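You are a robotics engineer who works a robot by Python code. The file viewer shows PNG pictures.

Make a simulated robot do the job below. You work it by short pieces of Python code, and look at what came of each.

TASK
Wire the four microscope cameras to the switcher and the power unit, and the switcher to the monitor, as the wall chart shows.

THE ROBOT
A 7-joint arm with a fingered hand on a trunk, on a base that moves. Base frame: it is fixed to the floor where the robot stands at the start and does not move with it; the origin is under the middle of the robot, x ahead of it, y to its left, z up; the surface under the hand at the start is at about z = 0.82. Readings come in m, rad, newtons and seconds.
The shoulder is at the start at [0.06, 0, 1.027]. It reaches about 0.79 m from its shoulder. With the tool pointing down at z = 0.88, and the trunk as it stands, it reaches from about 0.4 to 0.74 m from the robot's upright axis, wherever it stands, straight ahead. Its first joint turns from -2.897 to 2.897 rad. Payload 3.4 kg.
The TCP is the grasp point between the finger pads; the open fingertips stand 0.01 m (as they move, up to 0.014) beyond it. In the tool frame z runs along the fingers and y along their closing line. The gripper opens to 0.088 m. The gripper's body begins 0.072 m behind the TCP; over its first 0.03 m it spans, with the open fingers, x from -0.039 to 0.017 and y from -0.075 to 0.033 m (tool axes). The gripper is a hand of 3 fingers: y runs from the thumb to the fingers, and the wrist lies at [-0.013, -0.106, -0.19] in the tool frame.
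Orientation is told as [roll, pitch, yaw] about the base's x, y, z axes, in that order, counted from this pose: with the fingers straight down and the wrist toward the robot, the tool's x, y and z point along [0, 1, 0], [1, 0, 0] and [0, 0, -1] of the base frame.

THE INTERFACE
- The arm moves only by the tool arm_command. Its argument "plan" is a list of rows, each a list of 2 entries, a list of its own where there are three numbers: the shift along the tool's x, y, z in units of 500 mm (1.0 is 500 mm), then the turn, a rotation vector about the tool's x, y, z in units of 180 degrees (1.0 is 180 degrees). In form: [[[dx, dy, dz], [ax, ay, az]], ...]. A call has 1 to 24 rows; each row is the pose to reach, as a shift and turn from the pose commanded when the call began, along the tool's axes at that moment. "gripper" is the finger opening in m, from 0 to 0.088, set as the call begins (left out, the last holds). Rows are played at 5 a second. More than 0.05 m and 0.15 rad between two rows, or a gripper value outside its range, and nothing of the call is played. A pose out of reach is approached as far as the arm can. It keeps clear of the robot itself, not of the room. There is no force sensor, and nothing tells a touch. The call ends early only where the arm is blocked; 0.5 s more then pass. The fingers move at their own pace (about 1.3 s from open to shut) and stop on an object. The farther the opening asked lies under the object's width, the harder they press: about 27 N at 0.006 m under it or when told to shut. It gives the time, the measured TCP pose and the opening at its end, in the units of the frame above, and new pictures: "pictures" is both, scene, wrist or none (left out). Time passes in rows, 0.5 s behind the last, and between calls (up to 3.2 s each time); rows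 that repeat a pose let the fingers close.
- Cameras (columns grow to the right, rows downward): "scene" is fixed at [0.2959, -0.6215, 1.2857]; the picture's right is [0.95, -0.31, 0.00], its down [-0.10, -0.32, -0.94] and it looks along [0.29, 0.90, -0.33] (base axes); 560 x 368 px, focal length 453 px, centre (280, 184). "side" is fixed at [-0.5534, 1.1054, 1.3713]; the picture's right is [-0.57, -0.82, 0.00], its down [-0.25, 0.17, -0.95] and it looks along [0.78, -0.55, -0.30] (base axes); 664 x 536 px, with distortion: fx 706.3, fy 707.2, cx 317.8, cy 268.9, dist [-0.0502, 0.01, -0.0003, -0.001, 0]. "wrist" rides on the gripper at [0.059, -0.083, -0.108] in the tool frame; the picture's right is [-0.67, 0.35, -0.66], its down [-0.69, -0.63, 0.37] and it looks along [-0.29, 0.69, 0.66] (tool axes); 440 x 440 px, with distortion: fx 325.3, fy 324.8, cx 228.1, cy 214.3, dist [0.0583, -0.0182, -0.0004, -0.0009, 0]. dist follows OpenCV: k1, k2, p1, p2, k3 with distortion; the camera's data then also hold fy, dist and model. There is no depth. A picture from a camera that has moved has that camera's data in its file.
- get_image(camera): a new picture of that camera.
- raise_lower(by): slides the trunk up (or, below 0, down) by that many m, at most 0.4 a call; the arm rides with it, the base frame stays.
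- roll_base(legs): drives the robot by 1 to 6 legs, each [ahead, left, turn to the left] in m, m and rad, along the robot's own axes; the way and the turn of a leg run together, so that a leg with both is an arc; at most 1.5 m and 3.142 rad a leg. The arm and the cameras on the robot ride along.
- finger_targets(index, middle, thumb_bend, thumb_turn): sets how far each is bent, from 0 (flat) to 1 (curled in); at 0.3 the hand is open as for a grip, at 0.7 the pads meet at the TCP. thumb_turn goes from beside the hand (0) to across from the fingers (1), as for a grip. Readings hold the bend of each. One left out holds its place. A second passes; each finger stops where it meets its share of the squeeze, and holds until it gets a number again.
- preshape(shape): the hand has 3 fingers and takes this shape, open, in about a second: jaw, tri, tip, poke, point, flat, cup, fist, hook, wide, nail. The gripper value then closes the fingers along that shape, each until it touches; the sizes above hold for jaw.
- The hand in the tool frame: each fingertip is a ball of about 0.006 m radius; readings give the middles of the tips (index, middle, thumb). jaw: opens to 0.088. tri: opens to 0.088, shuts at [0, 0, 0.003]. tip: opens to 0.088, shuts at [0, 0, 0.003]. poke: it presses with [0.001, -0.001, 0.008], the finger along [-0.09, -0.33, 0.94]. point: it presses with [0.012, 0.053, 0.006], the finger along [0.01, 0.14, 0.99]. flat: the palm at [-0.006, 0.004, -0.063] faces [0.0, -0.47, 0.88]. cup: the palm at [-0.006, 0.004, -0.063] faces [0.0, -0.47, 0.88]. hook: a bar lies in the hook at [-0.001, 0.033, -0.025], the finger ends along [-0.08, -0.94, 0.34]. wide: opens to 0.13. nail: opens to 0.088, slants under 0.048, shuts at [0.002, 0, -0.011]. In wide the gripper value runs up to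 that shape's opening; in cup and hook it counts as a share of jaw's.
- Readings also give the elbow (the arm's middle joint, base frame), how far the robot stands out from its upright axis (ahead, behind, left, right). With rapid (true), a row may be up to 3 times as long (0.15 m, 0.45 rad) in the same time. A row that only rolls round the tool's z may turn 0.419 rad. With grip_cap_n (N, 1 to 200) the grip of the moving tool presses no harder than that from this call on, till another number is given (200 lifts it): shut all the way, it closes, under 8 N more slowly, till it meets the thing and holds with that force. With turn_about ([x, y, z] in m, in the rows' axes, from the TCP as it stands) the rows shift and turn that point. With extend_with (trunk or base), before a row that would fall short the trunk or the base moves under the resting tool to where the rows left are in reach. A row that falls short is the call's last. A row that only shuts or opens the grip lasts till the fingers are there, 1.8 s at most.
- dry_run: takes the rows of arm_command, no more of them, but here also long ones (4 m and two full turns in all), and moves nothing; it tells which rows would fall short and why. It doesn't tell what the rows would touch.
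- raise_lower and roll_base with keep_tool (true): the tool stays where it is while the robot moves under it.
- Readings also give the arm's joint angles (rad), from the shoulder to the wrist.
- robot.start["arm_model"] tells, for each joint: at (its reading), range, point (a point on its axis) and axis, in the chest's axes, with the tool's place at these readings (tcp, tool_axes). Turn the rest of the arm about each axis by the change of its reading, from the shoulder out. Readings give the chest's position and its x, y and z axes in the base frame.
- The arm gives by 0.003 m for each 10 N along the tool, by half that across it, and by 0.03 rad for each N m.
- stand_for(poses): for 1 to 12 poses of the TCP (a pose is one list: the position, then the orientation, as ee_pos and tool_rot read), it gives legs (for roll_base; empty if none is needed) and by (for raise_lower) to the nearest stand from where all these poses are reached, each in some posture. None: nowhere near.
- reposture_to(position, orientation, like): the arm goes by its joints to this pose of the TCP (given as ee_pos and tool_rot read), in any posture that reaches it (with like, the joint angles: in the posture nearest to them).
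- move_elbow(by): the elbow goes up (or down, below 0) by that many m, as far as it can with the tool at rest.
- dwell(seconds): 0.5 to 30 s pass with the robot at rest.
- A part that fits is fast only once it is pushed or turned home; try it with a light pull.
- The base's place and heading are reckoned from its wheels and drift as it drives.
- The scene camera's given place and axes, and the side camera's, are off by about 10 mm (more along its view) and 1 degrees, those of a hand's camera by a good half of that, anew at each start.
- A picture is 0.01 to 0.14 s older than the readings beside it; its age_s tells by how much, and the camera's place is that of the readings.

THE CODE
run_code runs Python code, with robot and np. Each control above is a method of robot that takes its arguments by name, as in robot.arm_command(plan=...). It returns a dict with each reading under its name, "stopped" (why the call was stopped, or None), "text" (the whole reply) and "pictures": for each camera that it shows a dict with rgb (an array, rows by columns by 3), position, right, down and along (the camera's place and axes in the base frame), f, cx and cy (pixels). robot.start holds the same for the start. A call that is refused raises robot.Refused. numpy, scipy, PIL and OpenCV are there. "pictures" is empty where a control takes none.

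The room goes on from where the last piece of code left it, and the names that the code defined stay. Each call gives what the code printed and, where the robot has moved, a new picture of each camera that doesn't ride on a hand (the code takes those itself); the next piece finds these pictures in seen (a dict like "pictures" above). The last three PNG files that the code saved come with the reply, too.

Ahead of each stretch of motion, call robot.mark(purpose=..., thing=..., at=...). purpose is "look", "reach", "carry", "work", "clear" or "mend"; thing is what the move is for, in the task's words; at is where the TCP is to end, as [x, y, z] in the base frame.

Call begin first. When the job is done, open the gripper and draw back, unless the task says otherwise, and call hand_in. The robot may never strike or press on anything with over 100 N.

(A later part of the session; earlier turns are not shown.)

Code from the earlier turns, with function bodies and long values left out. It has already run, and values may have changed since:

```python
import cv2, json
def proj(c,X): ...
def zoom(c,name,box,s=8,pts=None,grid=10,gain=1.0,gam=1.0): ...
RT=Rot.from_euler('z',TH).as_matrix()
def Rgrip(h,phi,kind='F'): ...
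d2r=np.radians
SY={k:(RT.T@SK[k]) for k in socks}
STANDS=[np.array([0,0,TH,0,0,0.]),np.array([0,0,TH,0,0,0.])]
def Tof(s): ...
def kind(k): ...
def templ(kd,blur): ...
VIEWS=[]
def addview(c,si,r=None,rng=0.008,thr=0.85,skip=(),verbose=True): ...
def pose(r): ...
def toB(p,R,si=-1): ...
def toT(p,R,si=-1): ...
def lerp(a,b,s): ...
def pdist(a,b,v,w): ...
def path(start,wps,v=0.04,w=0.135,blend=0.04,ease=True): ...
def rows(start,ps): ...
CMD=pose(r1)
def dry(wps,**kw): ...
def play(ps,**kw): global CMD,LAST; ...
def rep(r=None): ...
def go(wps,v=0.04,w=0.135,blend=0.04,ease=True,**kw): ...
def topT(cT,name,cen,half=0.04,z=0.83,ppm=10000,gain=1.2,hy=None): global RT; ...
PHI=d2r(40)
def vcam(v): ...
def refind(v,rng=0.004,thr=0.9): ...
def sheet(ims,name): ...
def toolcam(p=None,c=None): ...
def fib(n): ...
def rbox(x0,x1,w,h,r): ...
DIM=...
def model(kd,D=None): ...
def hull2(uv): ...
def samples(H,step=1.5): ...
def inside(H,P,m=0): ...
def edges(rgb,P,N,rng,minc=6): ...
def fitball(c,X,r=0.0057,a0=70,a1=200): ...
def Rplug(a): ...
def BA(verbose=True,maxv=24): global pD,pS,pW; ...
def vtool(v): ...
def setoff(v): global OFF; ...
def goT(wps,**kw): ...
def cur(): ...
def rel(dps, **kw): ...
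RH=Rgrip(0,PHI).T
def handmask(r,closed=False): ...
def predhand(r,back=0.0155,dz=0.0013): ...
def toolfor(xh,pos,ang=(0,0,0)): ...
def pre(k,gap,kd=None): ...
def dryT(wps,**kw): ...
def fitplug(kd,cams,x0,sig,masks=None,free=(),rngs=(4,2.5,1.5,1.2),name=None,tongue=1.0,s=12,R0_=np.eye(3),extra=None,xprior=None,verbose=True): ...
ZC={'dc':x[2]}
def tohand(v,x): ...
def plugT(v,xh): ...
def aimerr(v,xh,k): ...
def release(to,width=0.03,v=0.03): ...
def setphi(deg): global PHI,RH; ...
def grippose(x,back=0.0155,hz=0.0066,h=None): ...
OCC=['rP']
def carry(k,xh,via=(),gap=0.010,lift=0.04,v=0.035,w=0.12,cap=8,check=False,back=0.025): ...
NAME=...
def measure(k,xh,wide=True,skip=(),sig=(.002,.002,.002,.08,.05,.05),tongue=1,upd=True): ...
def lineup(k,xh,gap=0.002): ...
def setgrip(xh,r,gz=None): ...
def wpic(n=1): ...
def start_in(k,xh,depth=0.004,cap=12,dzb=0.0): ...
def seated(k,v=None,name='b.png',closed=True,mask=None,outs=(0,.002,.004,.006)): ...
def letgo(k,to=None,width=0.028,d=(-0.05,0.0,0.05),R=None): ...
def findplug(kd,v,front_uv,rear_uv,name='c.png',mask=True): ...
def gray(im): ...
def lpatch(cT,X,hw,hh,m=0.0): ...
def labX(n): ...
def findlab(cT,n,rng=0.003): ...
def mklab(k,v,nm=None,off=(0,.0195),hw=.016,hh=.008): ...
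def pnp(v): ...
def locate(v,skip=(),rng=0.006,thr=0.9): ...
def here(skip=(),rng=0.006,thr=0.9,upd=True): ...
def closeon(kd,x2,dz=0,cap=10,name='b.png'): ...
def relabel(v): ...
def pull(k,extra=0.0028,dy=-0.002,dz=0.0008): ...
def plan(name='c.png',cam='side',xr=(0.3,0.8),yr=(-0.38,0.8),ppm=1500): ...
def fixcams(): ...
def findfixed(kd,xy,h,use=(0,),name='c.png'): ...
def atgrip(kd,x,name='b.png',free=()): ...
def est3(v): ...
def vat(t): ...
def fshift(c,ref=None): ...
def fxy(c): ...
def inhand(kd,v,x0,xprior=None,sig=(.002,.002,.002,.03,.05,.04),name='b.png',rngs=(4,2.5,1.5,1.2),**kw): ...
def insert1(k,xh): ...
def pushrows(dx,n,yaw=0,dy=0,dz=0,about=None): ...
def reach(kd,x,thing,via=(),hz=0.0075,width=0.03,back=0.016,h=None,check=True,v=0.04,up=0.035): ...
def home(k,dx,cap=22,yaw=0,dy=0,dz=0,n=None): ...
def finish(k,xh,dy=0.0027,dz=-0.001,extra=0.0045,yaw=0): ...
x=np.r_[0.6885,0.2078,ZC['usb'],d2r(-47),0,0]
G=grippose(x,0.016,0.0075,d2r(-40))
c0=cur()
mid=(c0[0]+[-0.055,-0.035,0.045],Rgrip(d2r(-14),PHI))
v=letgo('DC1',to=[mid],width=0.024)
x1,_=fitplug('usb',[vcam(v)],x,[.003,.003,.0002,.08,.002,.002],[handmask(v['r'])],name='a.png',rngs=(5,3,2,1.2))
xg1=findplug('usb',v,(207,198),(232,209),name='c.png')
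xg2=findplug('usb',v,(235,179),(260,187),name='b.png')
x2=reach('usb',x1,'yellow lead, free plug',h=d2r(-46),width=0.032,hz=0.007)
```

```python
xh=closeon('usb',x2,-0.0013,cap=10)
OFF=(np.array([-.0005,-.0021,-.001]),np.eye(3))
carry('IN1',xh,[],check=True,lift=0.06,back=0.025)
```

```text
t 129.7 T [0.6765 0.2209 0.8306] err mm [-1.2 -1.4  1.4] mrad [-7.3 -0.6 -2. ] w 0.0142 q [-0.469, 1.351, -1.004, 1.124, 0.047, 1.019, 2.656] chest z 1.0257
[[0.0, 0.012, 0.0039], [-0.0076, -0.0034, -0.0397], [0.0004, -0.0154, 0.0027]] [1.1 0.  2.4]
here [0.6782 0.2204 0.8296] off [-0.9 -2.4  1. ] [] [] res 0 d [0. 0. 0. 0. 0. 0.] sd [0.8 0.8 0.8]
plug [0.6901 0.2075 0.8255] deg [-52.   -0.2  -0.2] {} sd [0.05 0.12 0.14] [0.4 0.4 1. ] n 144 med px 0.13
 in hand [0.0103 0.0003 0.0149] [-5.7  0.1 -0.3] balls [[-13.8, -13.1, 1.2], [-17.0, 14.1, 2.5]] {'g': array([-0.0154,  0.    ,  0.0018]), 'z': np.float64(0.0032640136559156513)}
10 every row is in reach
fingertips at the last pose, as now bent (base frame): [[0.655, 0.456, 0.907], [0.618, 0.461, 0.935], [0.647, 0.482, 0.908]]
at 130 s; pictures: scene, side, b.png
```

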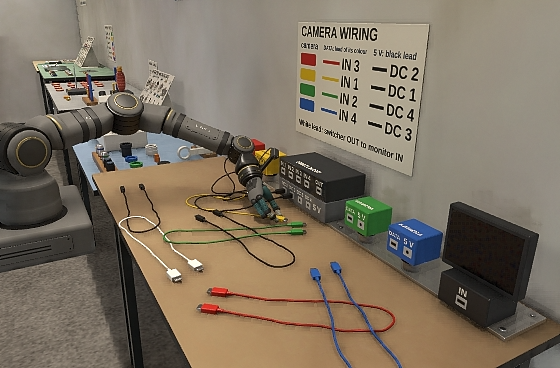

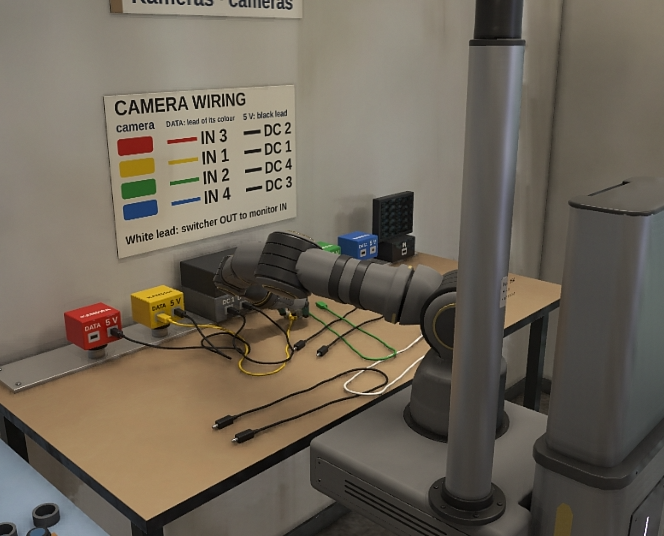

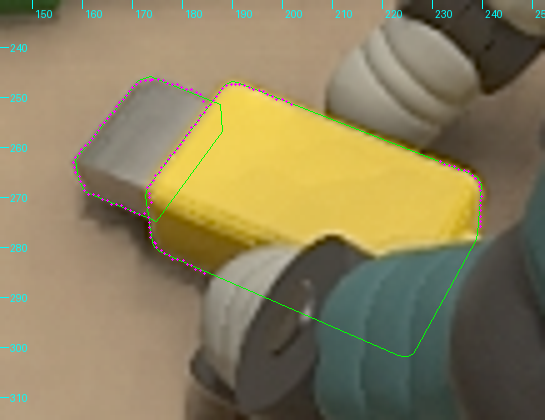

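```python
xc=xh.copy();xc[3]=d2r(-1.5)
r=carry('IN1',xc,[],lift=0.06,cap=10,back=0.025)
xh=measure('IN1',predhand(r));relabel(VIEWS[-1])
```

```text
t 132.4 T [0.7234 0.3387 0.9108] err mm [-0.5 -1.3  0.4] mrad [ 1.  -2.5  1. ] w 0.0129 q [-0.766, 0.906, -0.977, 1.635, -0.201, 0.326, 2.22] chest z 1.026
[[0.0009, 0.0115, 0.004], [-0.0071, -0.0028, -0.0468], [0.0006, -0.0138, 0.0021]] [3.4 0.  2.7]
here [0.7235 0.3379 0.9105] off [-0.4 -2.1  0. ] ['IN1', 'IN2', 'IN3', 'IN4', 'OUT', 'DC3', 'DC4'] ['LIN1', 'LIN2', 'LIN3', 'LIN4', 'LOUT', 'LDC1', 'LDC2', 'LDC3', 'LDC4', 'L5V'] res 0.41 d [ 0.1  0.5  1.   0.1  0.3 -0.4] sd [0.16 0.14 0.19]
plug [ 0.0119 -0.0014  0.0138] deg [-0.5 -5.8  2. ] {} sd [0.09 0.17 0.24] [0.4 0.5 1.5] n 138 med px 0.15
 balls in plug [[-14.5, -13.0, 1.9], [-16.1, 12.3, 2.4]] y img -1.68 read -1.15 [0.92 0.97] prior res [-0.07]
 tip - socket mm [-9.55  1.97  3.84] plug deg [ 1.  -6.   2.4]
at 132 s; pictures: scene, side, b.png, a.png
```

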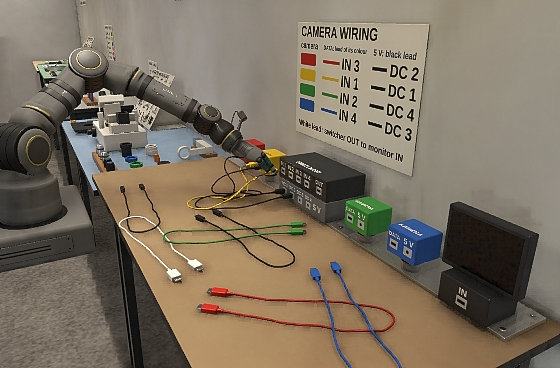

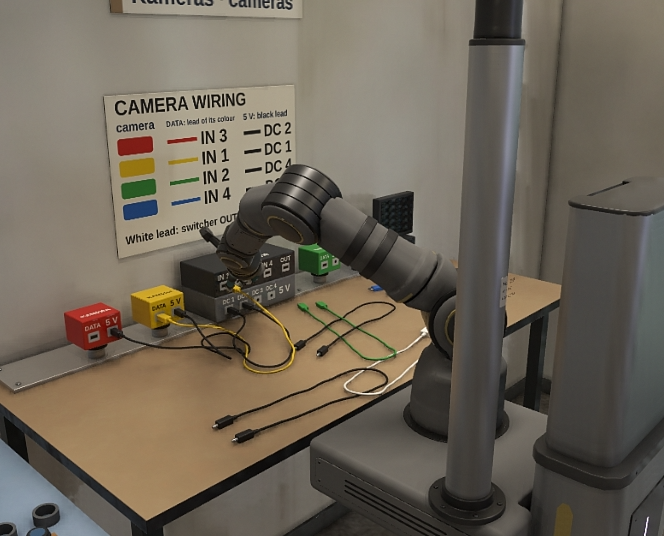

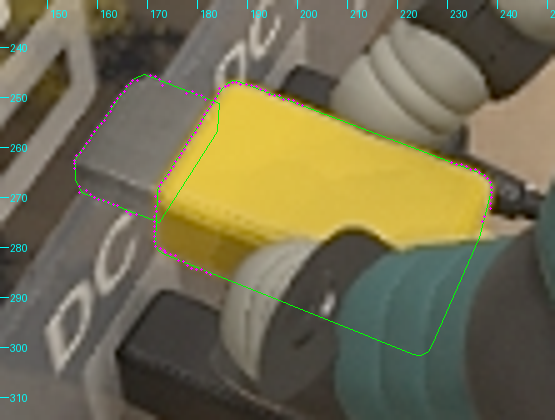

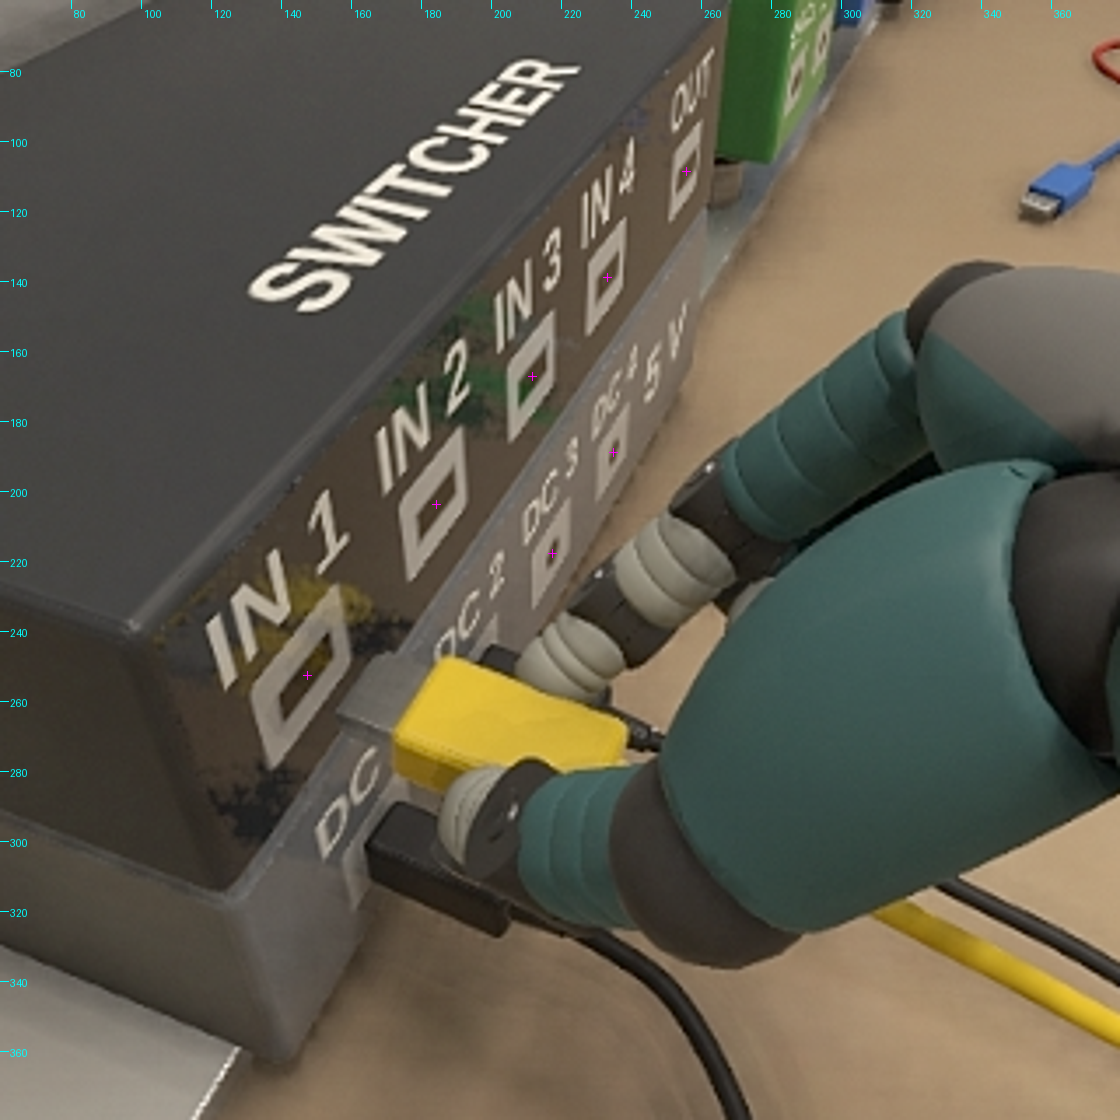

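```python
xh=insert1('IN1',xh)
```

```text
here [0.7235 0.3379 0.9104] off [-0.4 -2.1  0. ] ['IN1', 'IN2', 'IN3', 'IN4', 'OUT', 'DC3', 'DC4'] ['LIN1', 'LIN2', 'LIN3', 'LIN4', 'LOUT', 'LDC1', 'LDC2', 'LDC3', 'LDC4', 'L5V'] res 0.4 d [ 0.1  0.5  1.   0.1  0.3 -0.4] sd [0.16 0.14 0.19]
plug [ 0.0119 -0.0014  0.0137] deg [-0.4 -6.   2.9] {} sd [0.09 0.17 0.24] [0.4 0.5 1.4] n 140 med px 0.15
 balls in plug [[-14.5, -13.0, 2.0], [-16.0, 12.4, 2.1]] y img -1.68 read -1.15 [0.92 0.97] prior res [-0.04]
 tip - socket mm [-9.62  1.99  3.96] plug deg [ 1.1 -6.1  3.3]
t 133.6 T [0.7309 0.3376 0.9095] err mm [-0.8 -1.1  0.1] mrad [-3.9  1.7 -1.3] w 0.0129 q [-0.698, 0.942, -0.923, 1.484, -0.211, 0.51, 2.142] chest z 1.026
[[0.0009, 0.0115, 0.004], [-0.0071, -0.0028, -0.0468], [0.0006, -0.0138, 0.0021]]
here [0.7314 0.3367 0.9086] off [-0.3 -2.  -0.8] ['IN2', 'IN3', 'IN4', 'DC3'] ['LIN1', 'LIN2', 'LIN3', 'LIN4', 'LOUT', 'LDC3', 'LDC4', 'L5V'] res 0.5 d [-0.6 -0.1  0.1  0.3  0.6  0.2] sd [0.17 0.15 0.27]
plug [ 0.0125 -0.0018  0.013 ] deg [ 0.9 -9.4  3.2] {} sd [0.11 0.19 0.28] [0.5 0.6 1.5] n 140 med px 0.2
 balls in plug [[-14.8, -13.0, 2.1], [-15.7, 12.4, 2.1]] y img -1.65 read -1.15 [0.96 0.97] prior res [-0.06]
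 tip - socket mm [-1.87  0.69  0.45] plug deg [ 1.3 -3.2  0.2]
 tip - socket mm [-1.87  0.69  0.45] plug deg [ 1.3 -3.2  0.2]
 tip - socket mm [-1.87  0.69  0.45] plug deg [ 1.3 -3.2  0.2]
t 134.9 T [0.7361 0.3363 0.9097] err mm [-1.5 -1.7  0.7] mrad [-3.9  1.7 -3.3] w 0.0119 q [-0.679, 0.951, -0.913, 1.454, -0.206, 0.522, 2.135] chest z 1.0284
[[0.0004, 0.009, 0.0035], [-0.0068, -0.0014, -0.0488], [0.0011, -0.0143, 0.0015]]
here [0.7353 0.3354 0.9089] off [-0.3 -2.  -0.8] ['IN2', 'IN3', 'IN4', 'DC3'] ['LIN1', 'LIN2', 'LIN3', 'LIN4', 'LDC3', 'LDC4'] res 0.21 d [ 1.   0.6 -0.4 -0.4 -0.2 -0.5] sd [0.18 0.16 0.29]
plug [ 0.0111 -0.0012  0.0121] deg [-3.8 -6.7  5.4] {} sd [0.18 0.24 0.32] [0.7 0.9 1.7] n 85 med px 0.21
 balls in plug [[-13.0, -11.0, 1.8], [-15.1, 12.3, 1.8]] y img -1.59 read -2.65 [0.95 0.98] prior res [0.12]
 tip - socket mm [ 0.31 -2.03  0.44] plug deg [-3.6 -0.8  1.8]
at 135 s; pictures: scene, side, b.png, a.png
```

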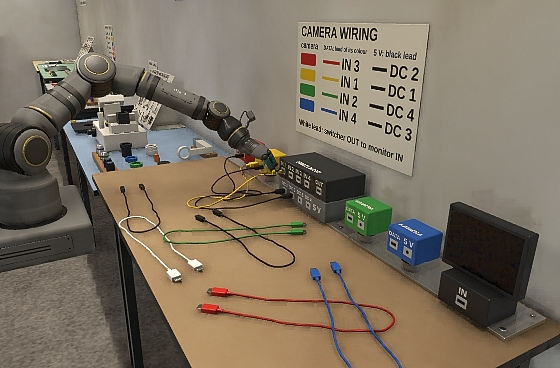

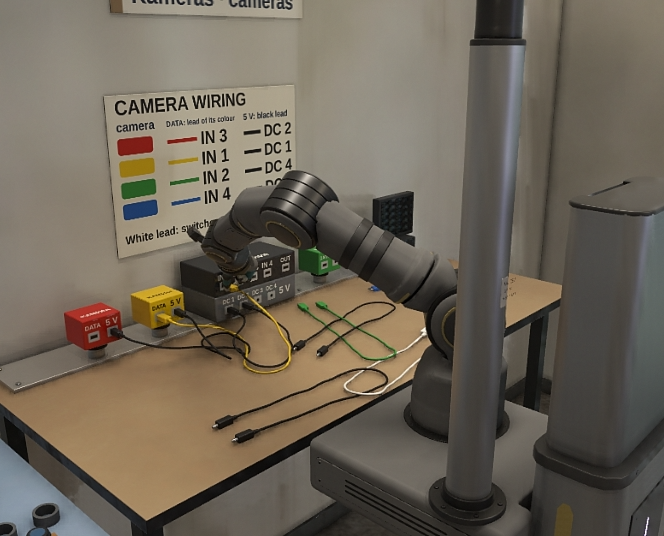

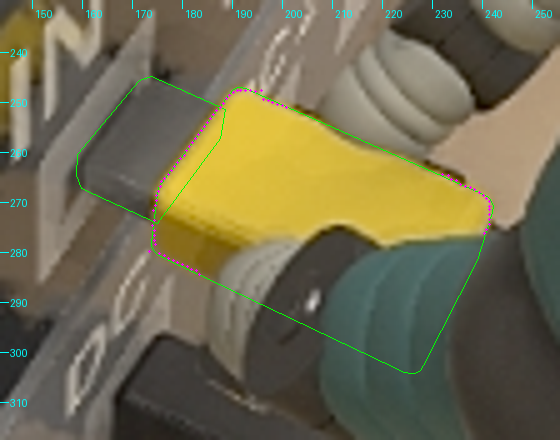

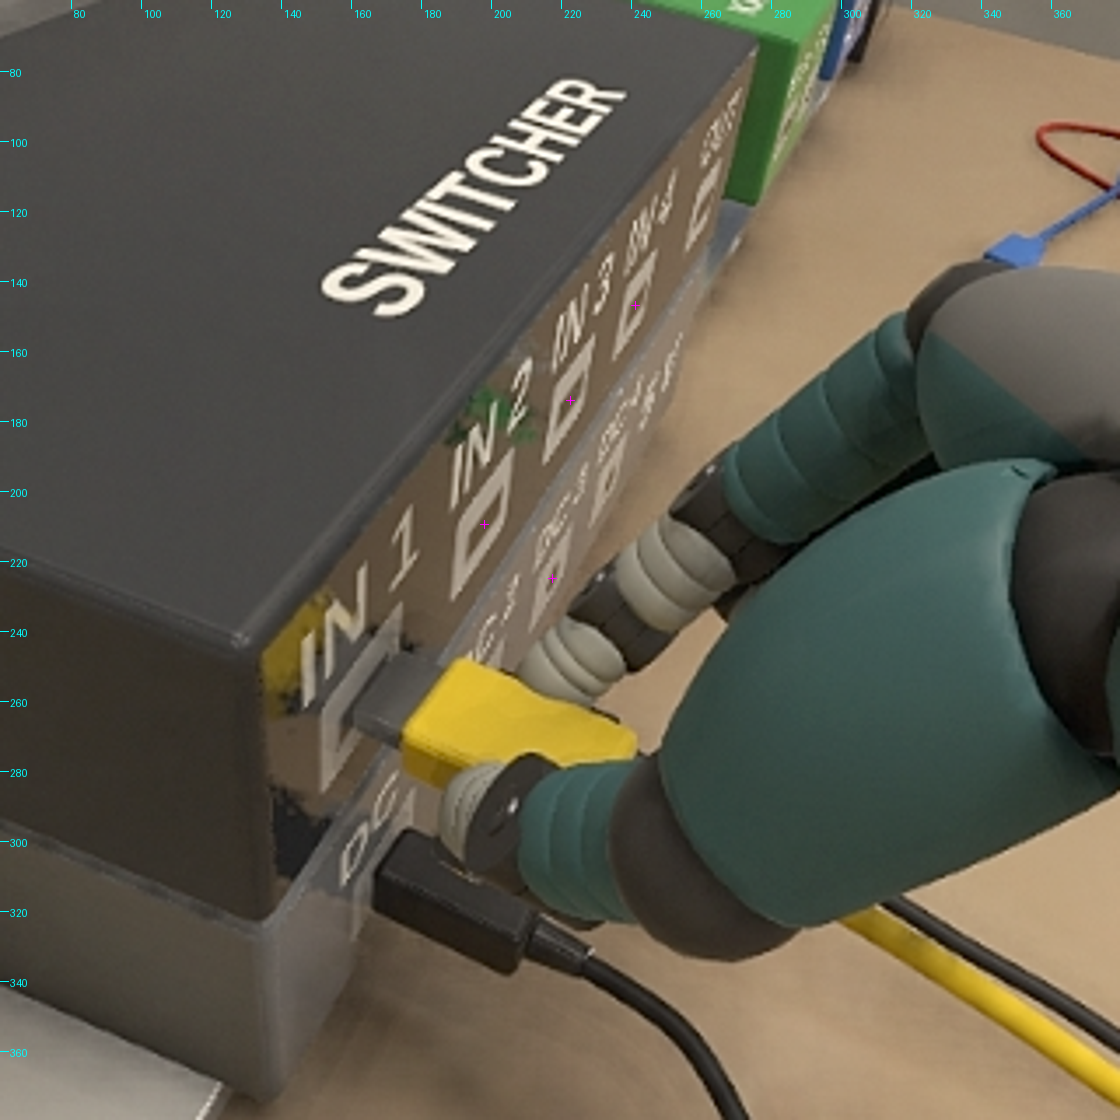

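```python
def sockview(v,k,xh,name,sc=16,hw=32):
    c=vcam(v);u=proj(c,SY[k])[0];kd=kind(k);D=DIM[kd]
    b=(int(u[0]-hw*.8),int(u[1]-hw),int(u[0]+hw*1.4),int(u[1]+hw))
    im=np.clip((c['rgb'][b[1]:b[3],b[0]:b[2]]/255.)**0.7*255,0,255).astype(np.uint8);im=cv2.resize(im,None,fx=sc,fy=sc,interpolation=cv2.INTER_CUBIC)
    def pl(P,col): cv2.polylines(im,[((proj(c,P)-b[:2]+.5)*sc).astype(np.int32)],True,col,1)
    q=np.array([[0,1,1],[0,-1,1],[0,-1,-1],[0,1,-1]])*[0,D['tw']/2,D['th']/2]
    pl(SY[k]+q,(255,0,255))
    if xh is not None:
        p,R=plugT(v,xh);pl(p+(q+[D['tl'],0,0])@R.T,(0,255,0))
    from PIL import Image;Image.fromarray(im).save(name)
sockview(VIEWS[-1],'IN1',xh,'a.png');sockview(VIEWS[-2],'IN1',None,'b.png');sockview(VIEWS[-3],'IN1',None,'c.png')
print(vtool(VIEWS[-1])[0]-cur()[0])
```

```text
[-0.002  -0.0006  0.0008]
at 135 s; pictures: a.png, b.png, c.png
```

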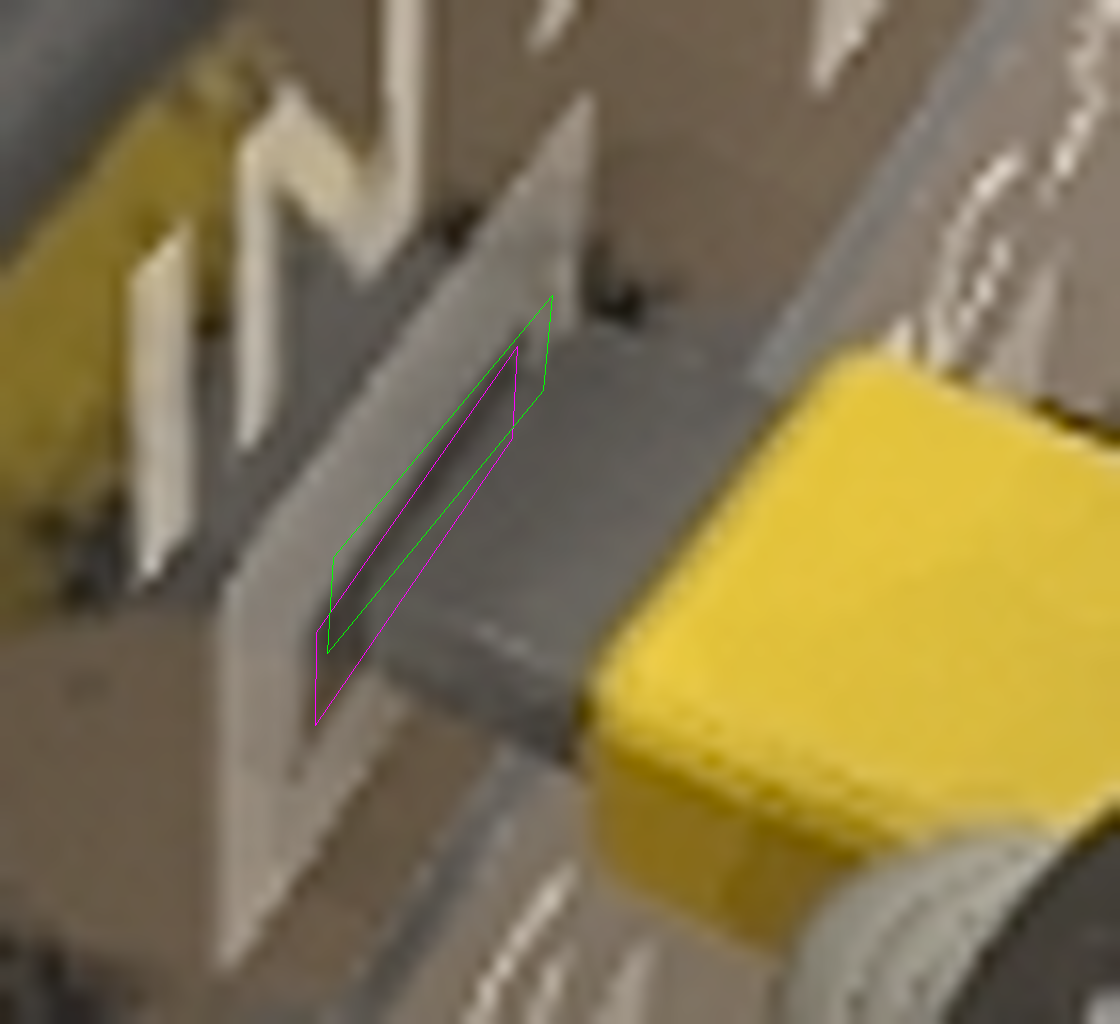

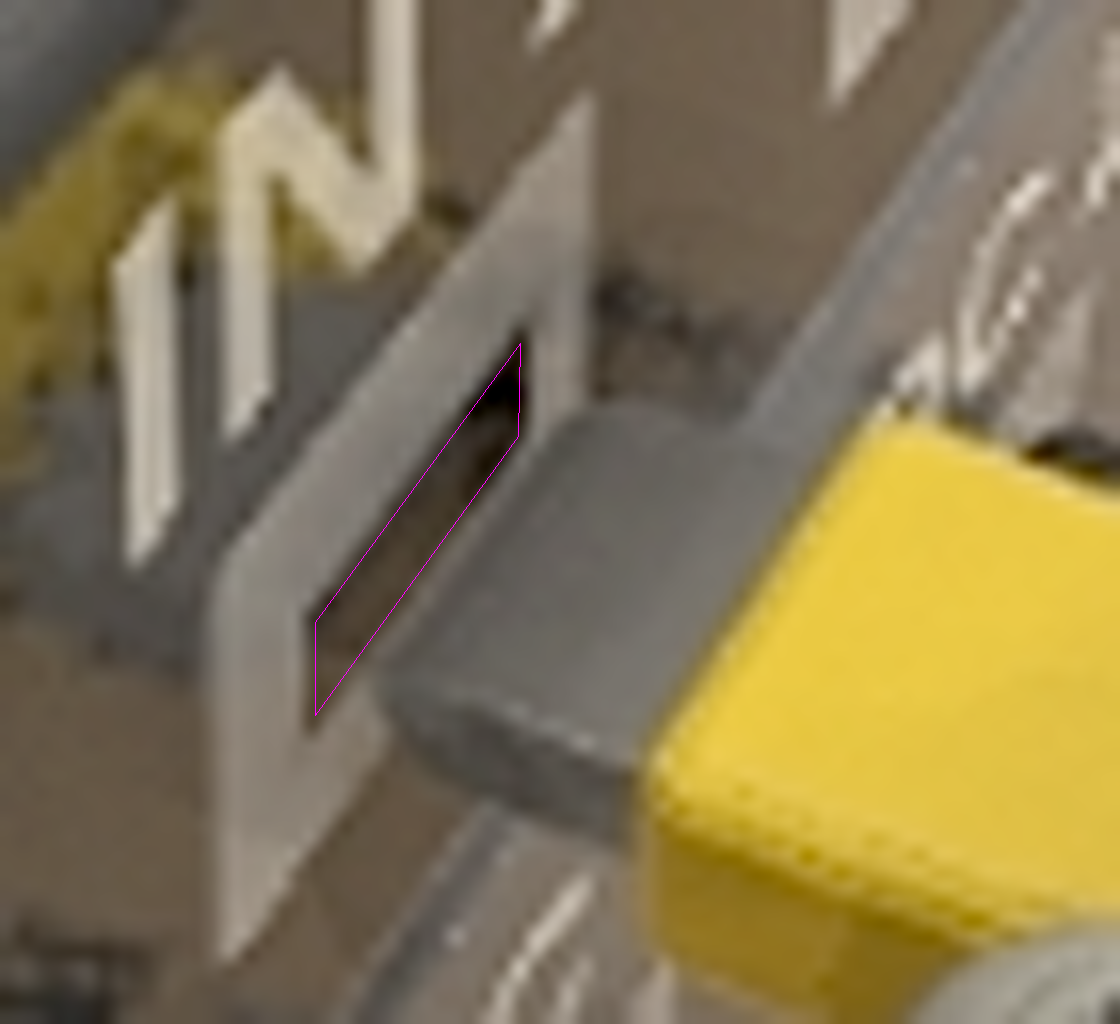

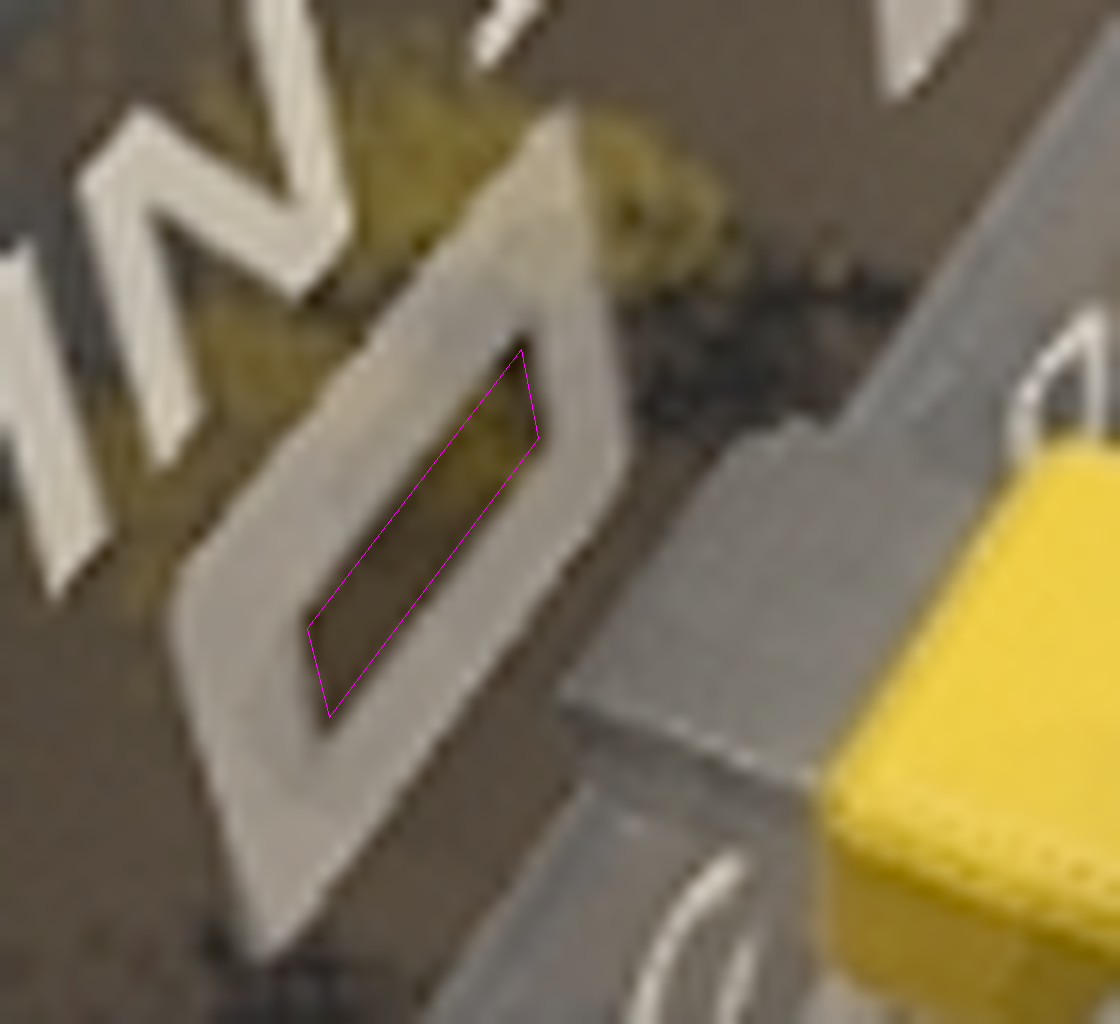

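```python
xa=np.r_[0.0119,-0.0014,0.0138,d2r(-0.5),d2r(-5.8),d2r(2.5)]
xb=np.r_[0.0125,-0.0018,0.013,d2r(0.9),d2r(-9.4),d2r(3.2)]
def overlay(v,k,xhs,name,sc=10,b=(145,235,250,300),cols=((0,255,0),(0,200,255),(255,80,80))):
    c=vcam(v);kd=kind(k);D=DIM[kd]
    im=np.clip((c['rgb'][b[1]:b[3],b[0]:b[2]]/255.)**0.7*255,0,255).astype(np.uint8);im=cv2.resize(im,None,fx=sc,fy=sc,interpolation=cv2.INTER_CUBIC)
    def pl(U,col): cv2.polylines(im,[((U-b[:2]+.5)*sc).astype(np.int32)],True,col,1)
    q=np.array([[0,1,1],[0,-1,1],[0,-1,-1],[0,1,-1]])*[0,D['tw']/2,D['th']/2]
    pl(proj(c,SY[k]+q),(255,0,255))
    for x_,col in zip(xhs,cols):
        p,R=plugT(v,x_)
        for M in model(kd): pl(hull2(proj(c,p+M@R.T)),col)
    from PIL import Image;Image.fromarray(im).save(name)
overlay(VIEWS[-3],'IN1',[xa],'a.png');overlay(VIEWS[-2],'IN1',[xa,xb],'b.png');overlay(VIEWS[-1],'IN1',[xh],'c.png')
```

```text
at 135 s; pictures: a.png, b.png, c.png
```

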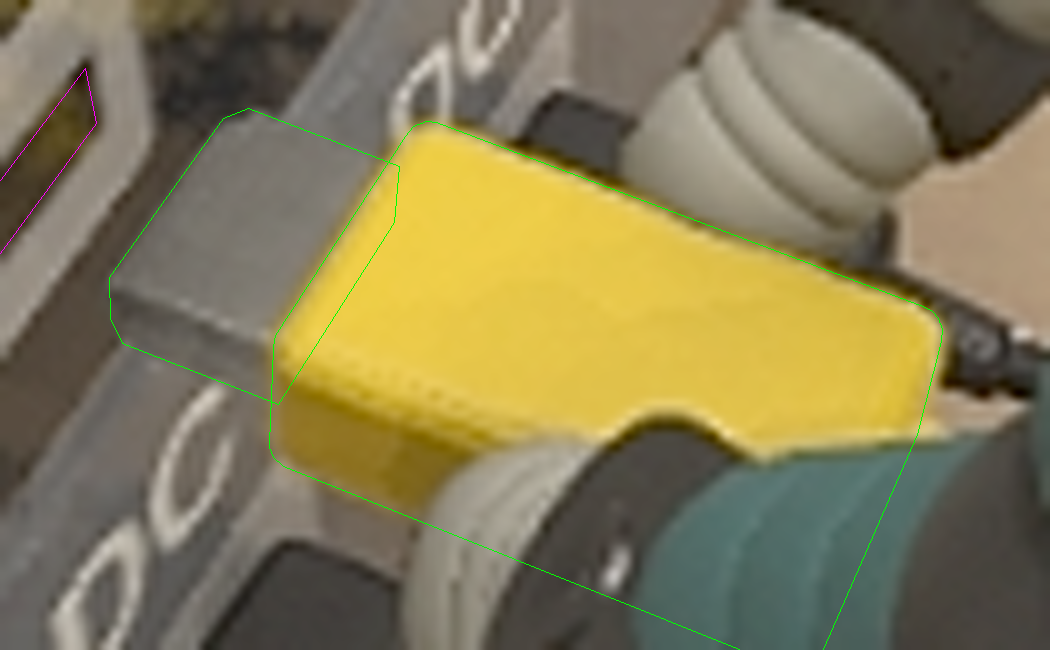

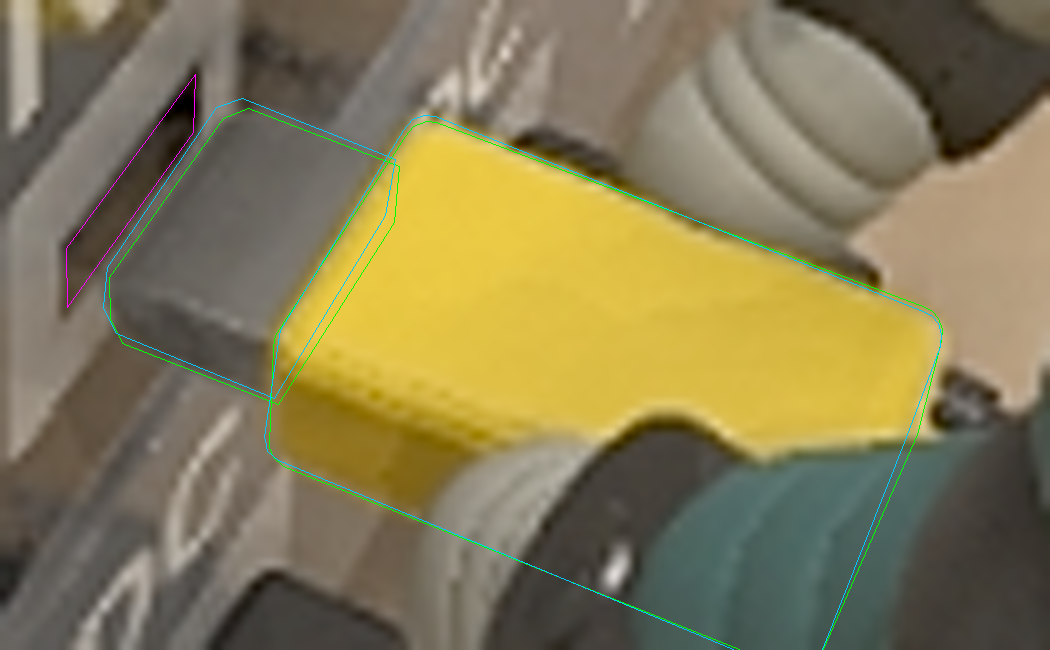

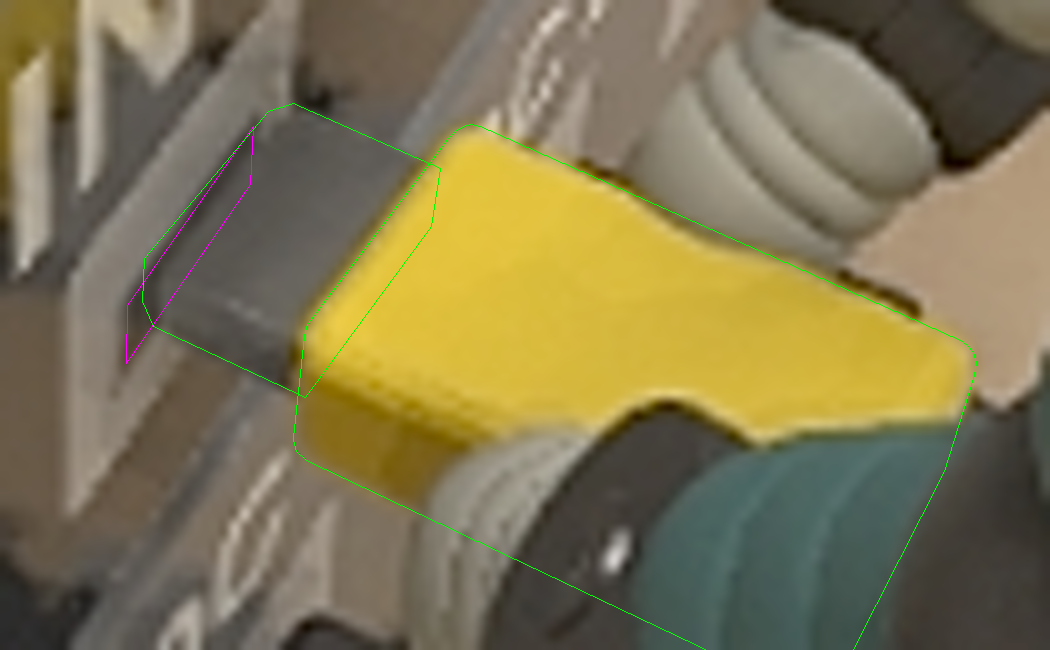

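```python
def fscore(kd,v,x,tongue=1):
    c=toolcam(c=v['c']);m=handmask(v['r'],True);R=RH@Rplug(x[3:6]);Hs=[hull2(proj(c,M@R.T+x[:3])) for M in model(kd)];o=[]
    for pi in((0,1) if tongue else (0,)):
        P,N=samples(Hs[pi],1.0);kp=~m[np.clip(P[:,1].round().astype(int),0,439),np.clip(P[:,0].round().astype(int),0,439)]
        if pi: kp&=~inside(Hs[0],P,1.0)
        E,ok,b=edges(c['rgb'].astype(float),P[kp],N[kp],1.2);o.append(ok*np.exp(-(np.linalg.norm(E-P[kp],axis=1)/.5)**2)*np.minimum(1,b/20))
    return np.concatenate(o).mean()
import io,contextlib
def measure(k,xh,wide=True,skip=(),sig=(.002,.002,.002,.08,.05,.05),tongue=1,upd=True,v=None):
    v=v or here(skip=OCC+list(skip),thr=0.92,upd=upd);kd=kind(k);C=[]
    with contextlib.redirect_stdout(io.StringIO()):
        C.append(inhand(kd,v,xh,sig=sig,rngs=(1.5,1.2,1.2),tongue=tongue,name=None))
        xb=inhand(kd,v,xh,sig=sig,rngs=(7,5,3,1.5),tongue=0,name=None)
        C.append(inhand(kd,v,xb,xprior=xh,sig=sig,rngs=(2,1.5,1.2),tongue=tongue,name=None))
        C.append(inhand(kd,v,xh,sig=sig,rngs=(7,5,3,1.5,1.2),tongue=tongue,name=None))
    S=[fscore(kd,v,x,tongue) for x in C];print(' scores',np.round(S,2));x=C[int(np.argmax(np.array(S)+[.02,.01,0]))]
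    x=inhand(kd,v,x,xprior=xh,sig=sig,rngs=(1.2,),tongue=tongue,name=None);aimerr(v,x,k)
    overlay(v,k,[x],'b.png',sc=8,b=(125,220,260,315))
    zoom(v['c'],'a.png',(60,60,380,380),2.5,pts=list(v['o'].values()),grid=20,gam=0.8);return x
print('check old view');_=measure('IN1',xa,v=VIEWS[-2],sig=(.002,.002,.002,.04,.04,.04))
robot.mark(purpose='mend',thing='line up again: '+NAME['IN1'],at=(CMD[0]+RT@np.array([-0.004,0.0018,0.0014])).tolist())
Rr=Tof(STANDS[-1])[0];ps=pushrows(-0.0038,2,d2r(2),0.0018,0.0014);ps[0]=(ps[0][0]+Rr@np.array([-.001,-.0008,-.0006]),ps[0][1])
r=play(ps,grip_cap_n=12);rep();print(r['fingertips'])
xh=measure('IN1',(xh+xa)/2,sig=(.002,.002,.002,.06,.06,.04))
```

```text
check old view
 scores [0.58 0.6  0.6 ]
plug [ 0.0125 -0.0018  0.0131] deg [ 0.8 -9.3  2.7] {} sd [0.12 0.19 0.28] [0.5 0.6 1.5] n 138 med px 0.19
 balls in plug [[-14.8, -13.0, 2.0], [-15.7, 12.4, 2.2]] y img -1.65 read -1.15 [0.96 0.97] prior res [-0.07]
 tip - socket mm [-1.86  0.65  0.4 ] plug deg [ 1.3 -3.1 -0.2]
t 135.9 T [0.733  0.3386 0.9101] err mm [-0.8 -0.7 -0.3] mrad [ 2.1  0.8 -3.2] w 0.0109 q [-0.688, 0.927, -0.913, 1.496, -0.216, 0.473, 2.114] chest z 1.0261
[[-0.0003, 0.0103, 0.0031], [-0.0068, -0.0014, -0.0488], [0.0011, -0.0143, 0.0015]]
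here [0.7338 0.3371 0.9093] off [-0.1 -2.2 -1.1] ['IN2', 'IN3', 'IN4', 'DC3', 'DC4'] ['LIN1', 'LIN2', 'LIN3', 'LIN4', 'LDC3', 'LDC4', 'L5V'] res 0.5 d [-1.6  1.6 -0.1  0.8  0.6  0.6] sd [0.18 0.15 0.29]
 scores [0.68 0.68 0.67]
plug [ 0.0123 -0.0008  0.0129] deg [-3.5 -8.2  3.8] {} sd [0.09 0.17 0.24] [0.4 0.5 1.2] n 144 med px 0.16
 balls in plug [[-15.2, -12.0, 1.8], [-16.4, 12.7, 2.5]] y img -1.29 read -2.00 [0.94 0.96] prior res [-0.01]
 tip - socket mm [0.23 0.27 1.14] plug deg [-1.1 -2.4  0.5]
at 136 s; pictures: scene, side, b.png, a.png
```

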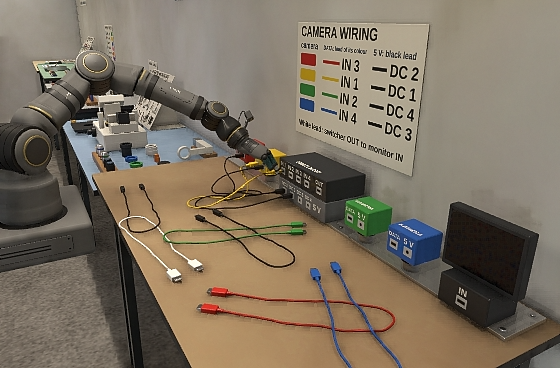

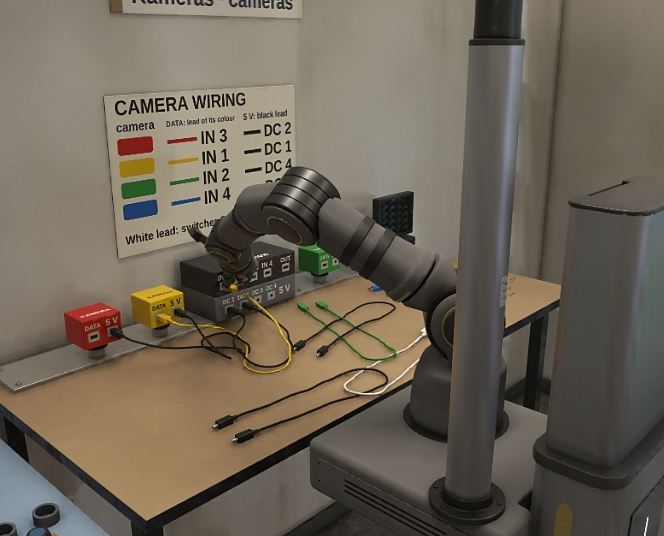

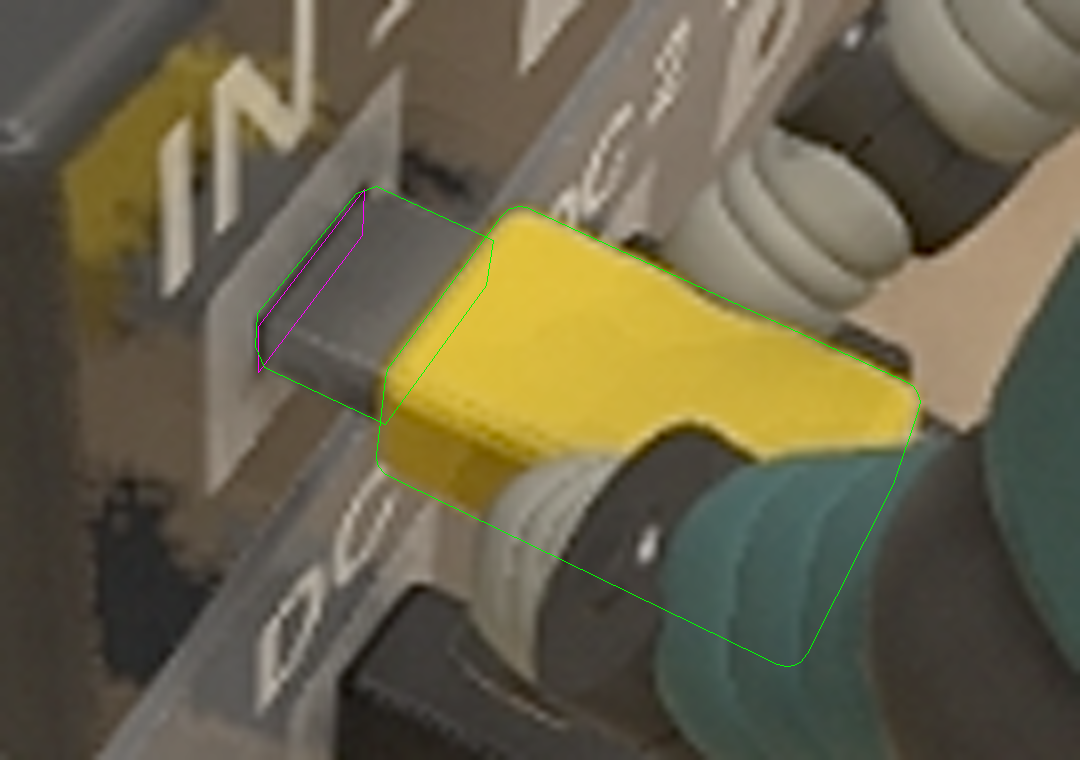

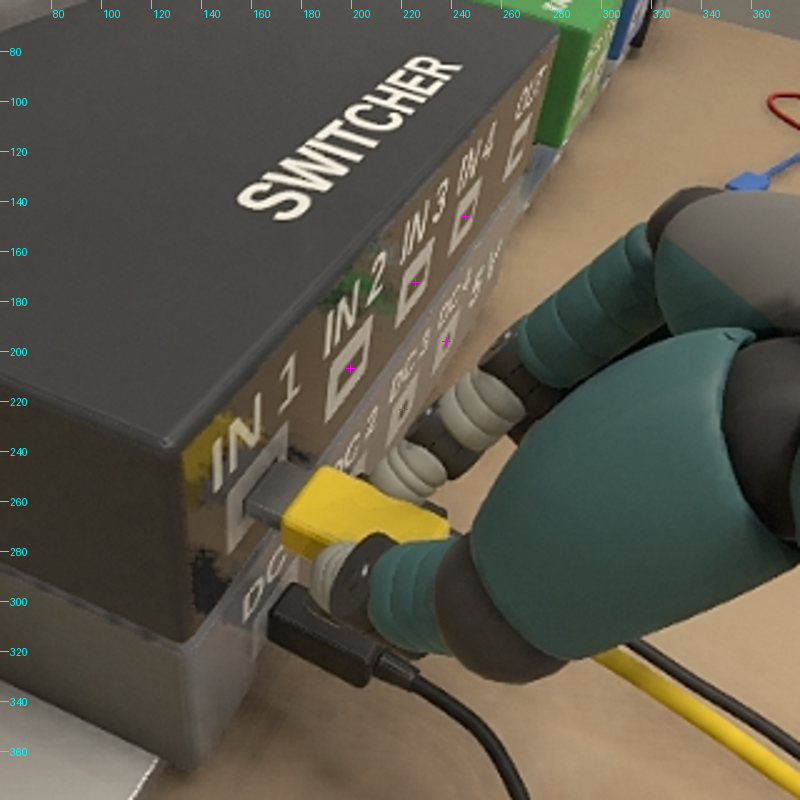

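```python
sockview(VIEWS[-1],'IN1',xh,'a.png',sc=18);c=vcam(VIEWS[-1]);u=proj(c,SY['IN1'])[0]
print([((proj(c,SY['IN1']+d)[0]-u)*18).round(1) for d in np.eye(3)*.001])
```

```text
[array([-33.4, -13.9]), array([-19.5,  25.5]), array([  0.6, -24.8])]
at 136 s; pictures: a.png
```

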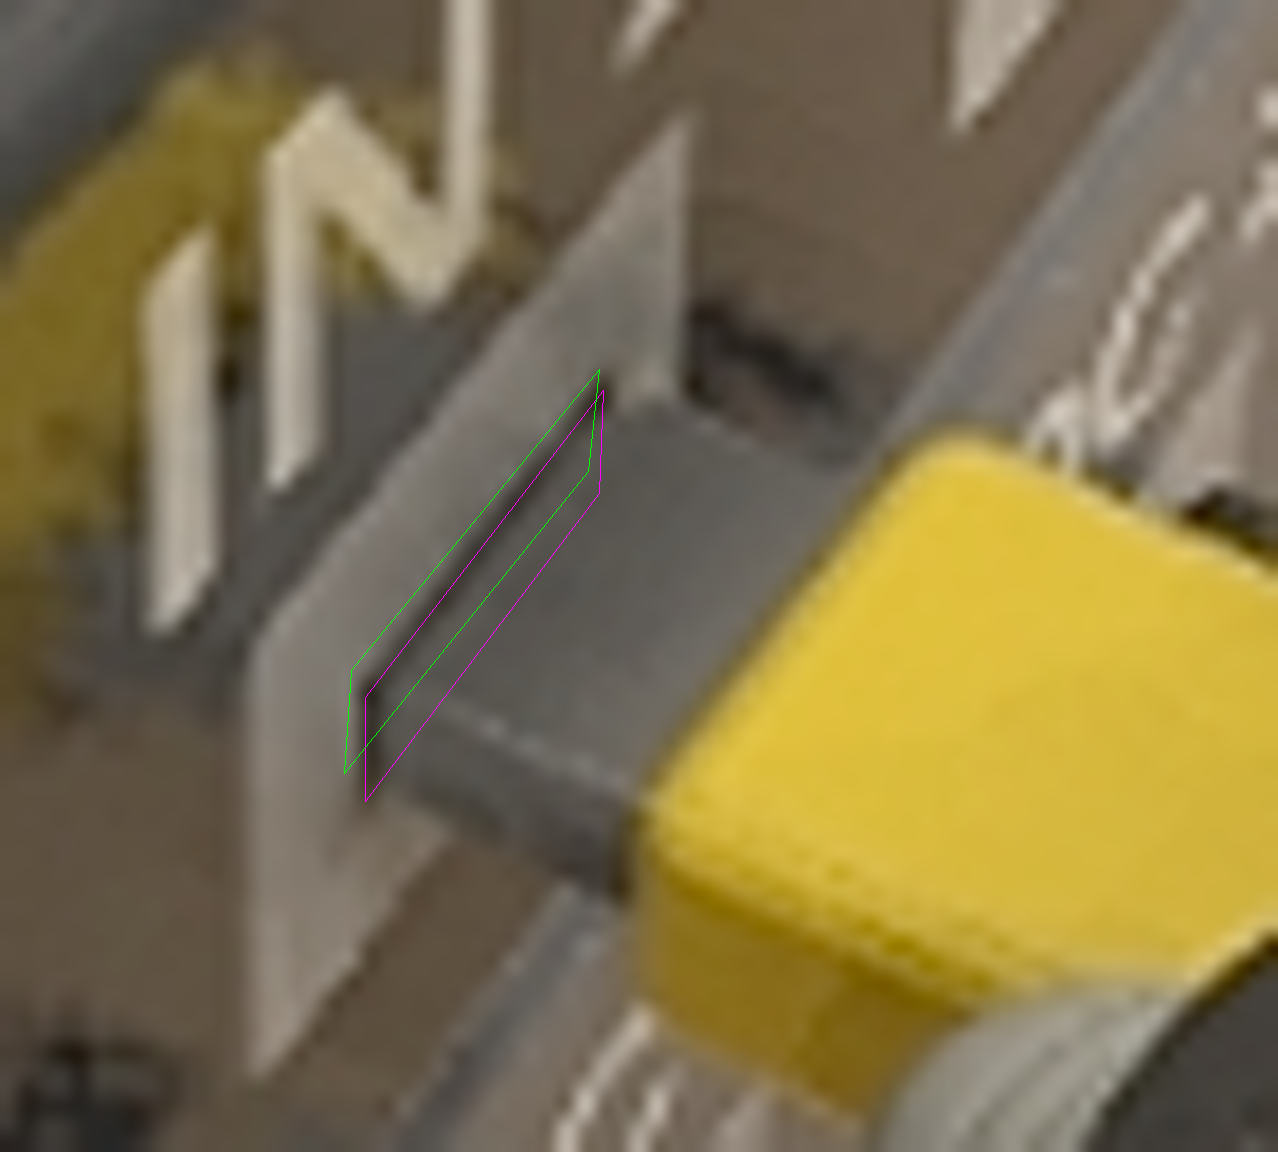

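```python
robot.mark(purpose='work',thing='plug in: '+NAME['IN1'],at=(CMD[0]+RT@np.array([0.012,0.002,0])).tolist())
dy,dz,dx=0.001,0.0002,0.004
r=rel([(0.0,dy,dz),(0.3*dx,dy+.0002,dz),(0.65*dx,dy+.0004,dz),(dx,dy+.0006,dz-.0002)],grip_cap_n=12);print(r['fingertips'])
xh=measure('IN1',xh,skip=('IN1',),tongue=0,upd=False,sig=(.002,.002,.002,.04,.04,.04));print(vtool(VIEWS[-1])[0]-cur()[0])
```

```text
t 137.3 T [0.7359 0.3381 0.9102] err mm [-2.  -2.7 -0.2] mrad [-2.9 -0.4 -4.1] w 0.0122 q [-0.682, 0.932, -0.909, 1.48, -0.213, 0.482, 2.112] chest z 1.0261
[[-0.0009, 0.0103, 0.0029], [-0.0068, -0.0014, -0.0488], [0.0013, -0.0124, 0.0021]]
here [0.7358 0.3384 0.9101] off [-0.1 -2.2 -1.1] ['IN2', 'IN3', 'IN4', 'DC3', 'DC4'] ['LIN1', 'LIN2', 'LIN3', 'LIN4', 'LDC3', 'LDC4'] res 0.17 d [ 0.1  1.6  0.5 -0.  -0.4 -0.1] sd [0.17 0.15 0.27]
 scores [0.77 0.79 0.79]
plug [ 0.0114 -0.0005  0.0125] deg [-3.6 -7.3  7.4] {} sd [0.17 0.23 0.31] [0.7 0.9 1.5] n 85 med px 0.12
 balls in plug [[-14.8, -11.5, 2.3], [-14.9, 11.3, 1.5]] y img -1.42 read -1.05 [0.96 0.96] prior res [0.06]
 tip - socket mm [1.32 1.21 1.51] plug deg [-1.2 -1.4  4.1]
[-0.002  -0.0003  0.0007]
at 137 s; pictures: scene, side, b.png, a.png
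```

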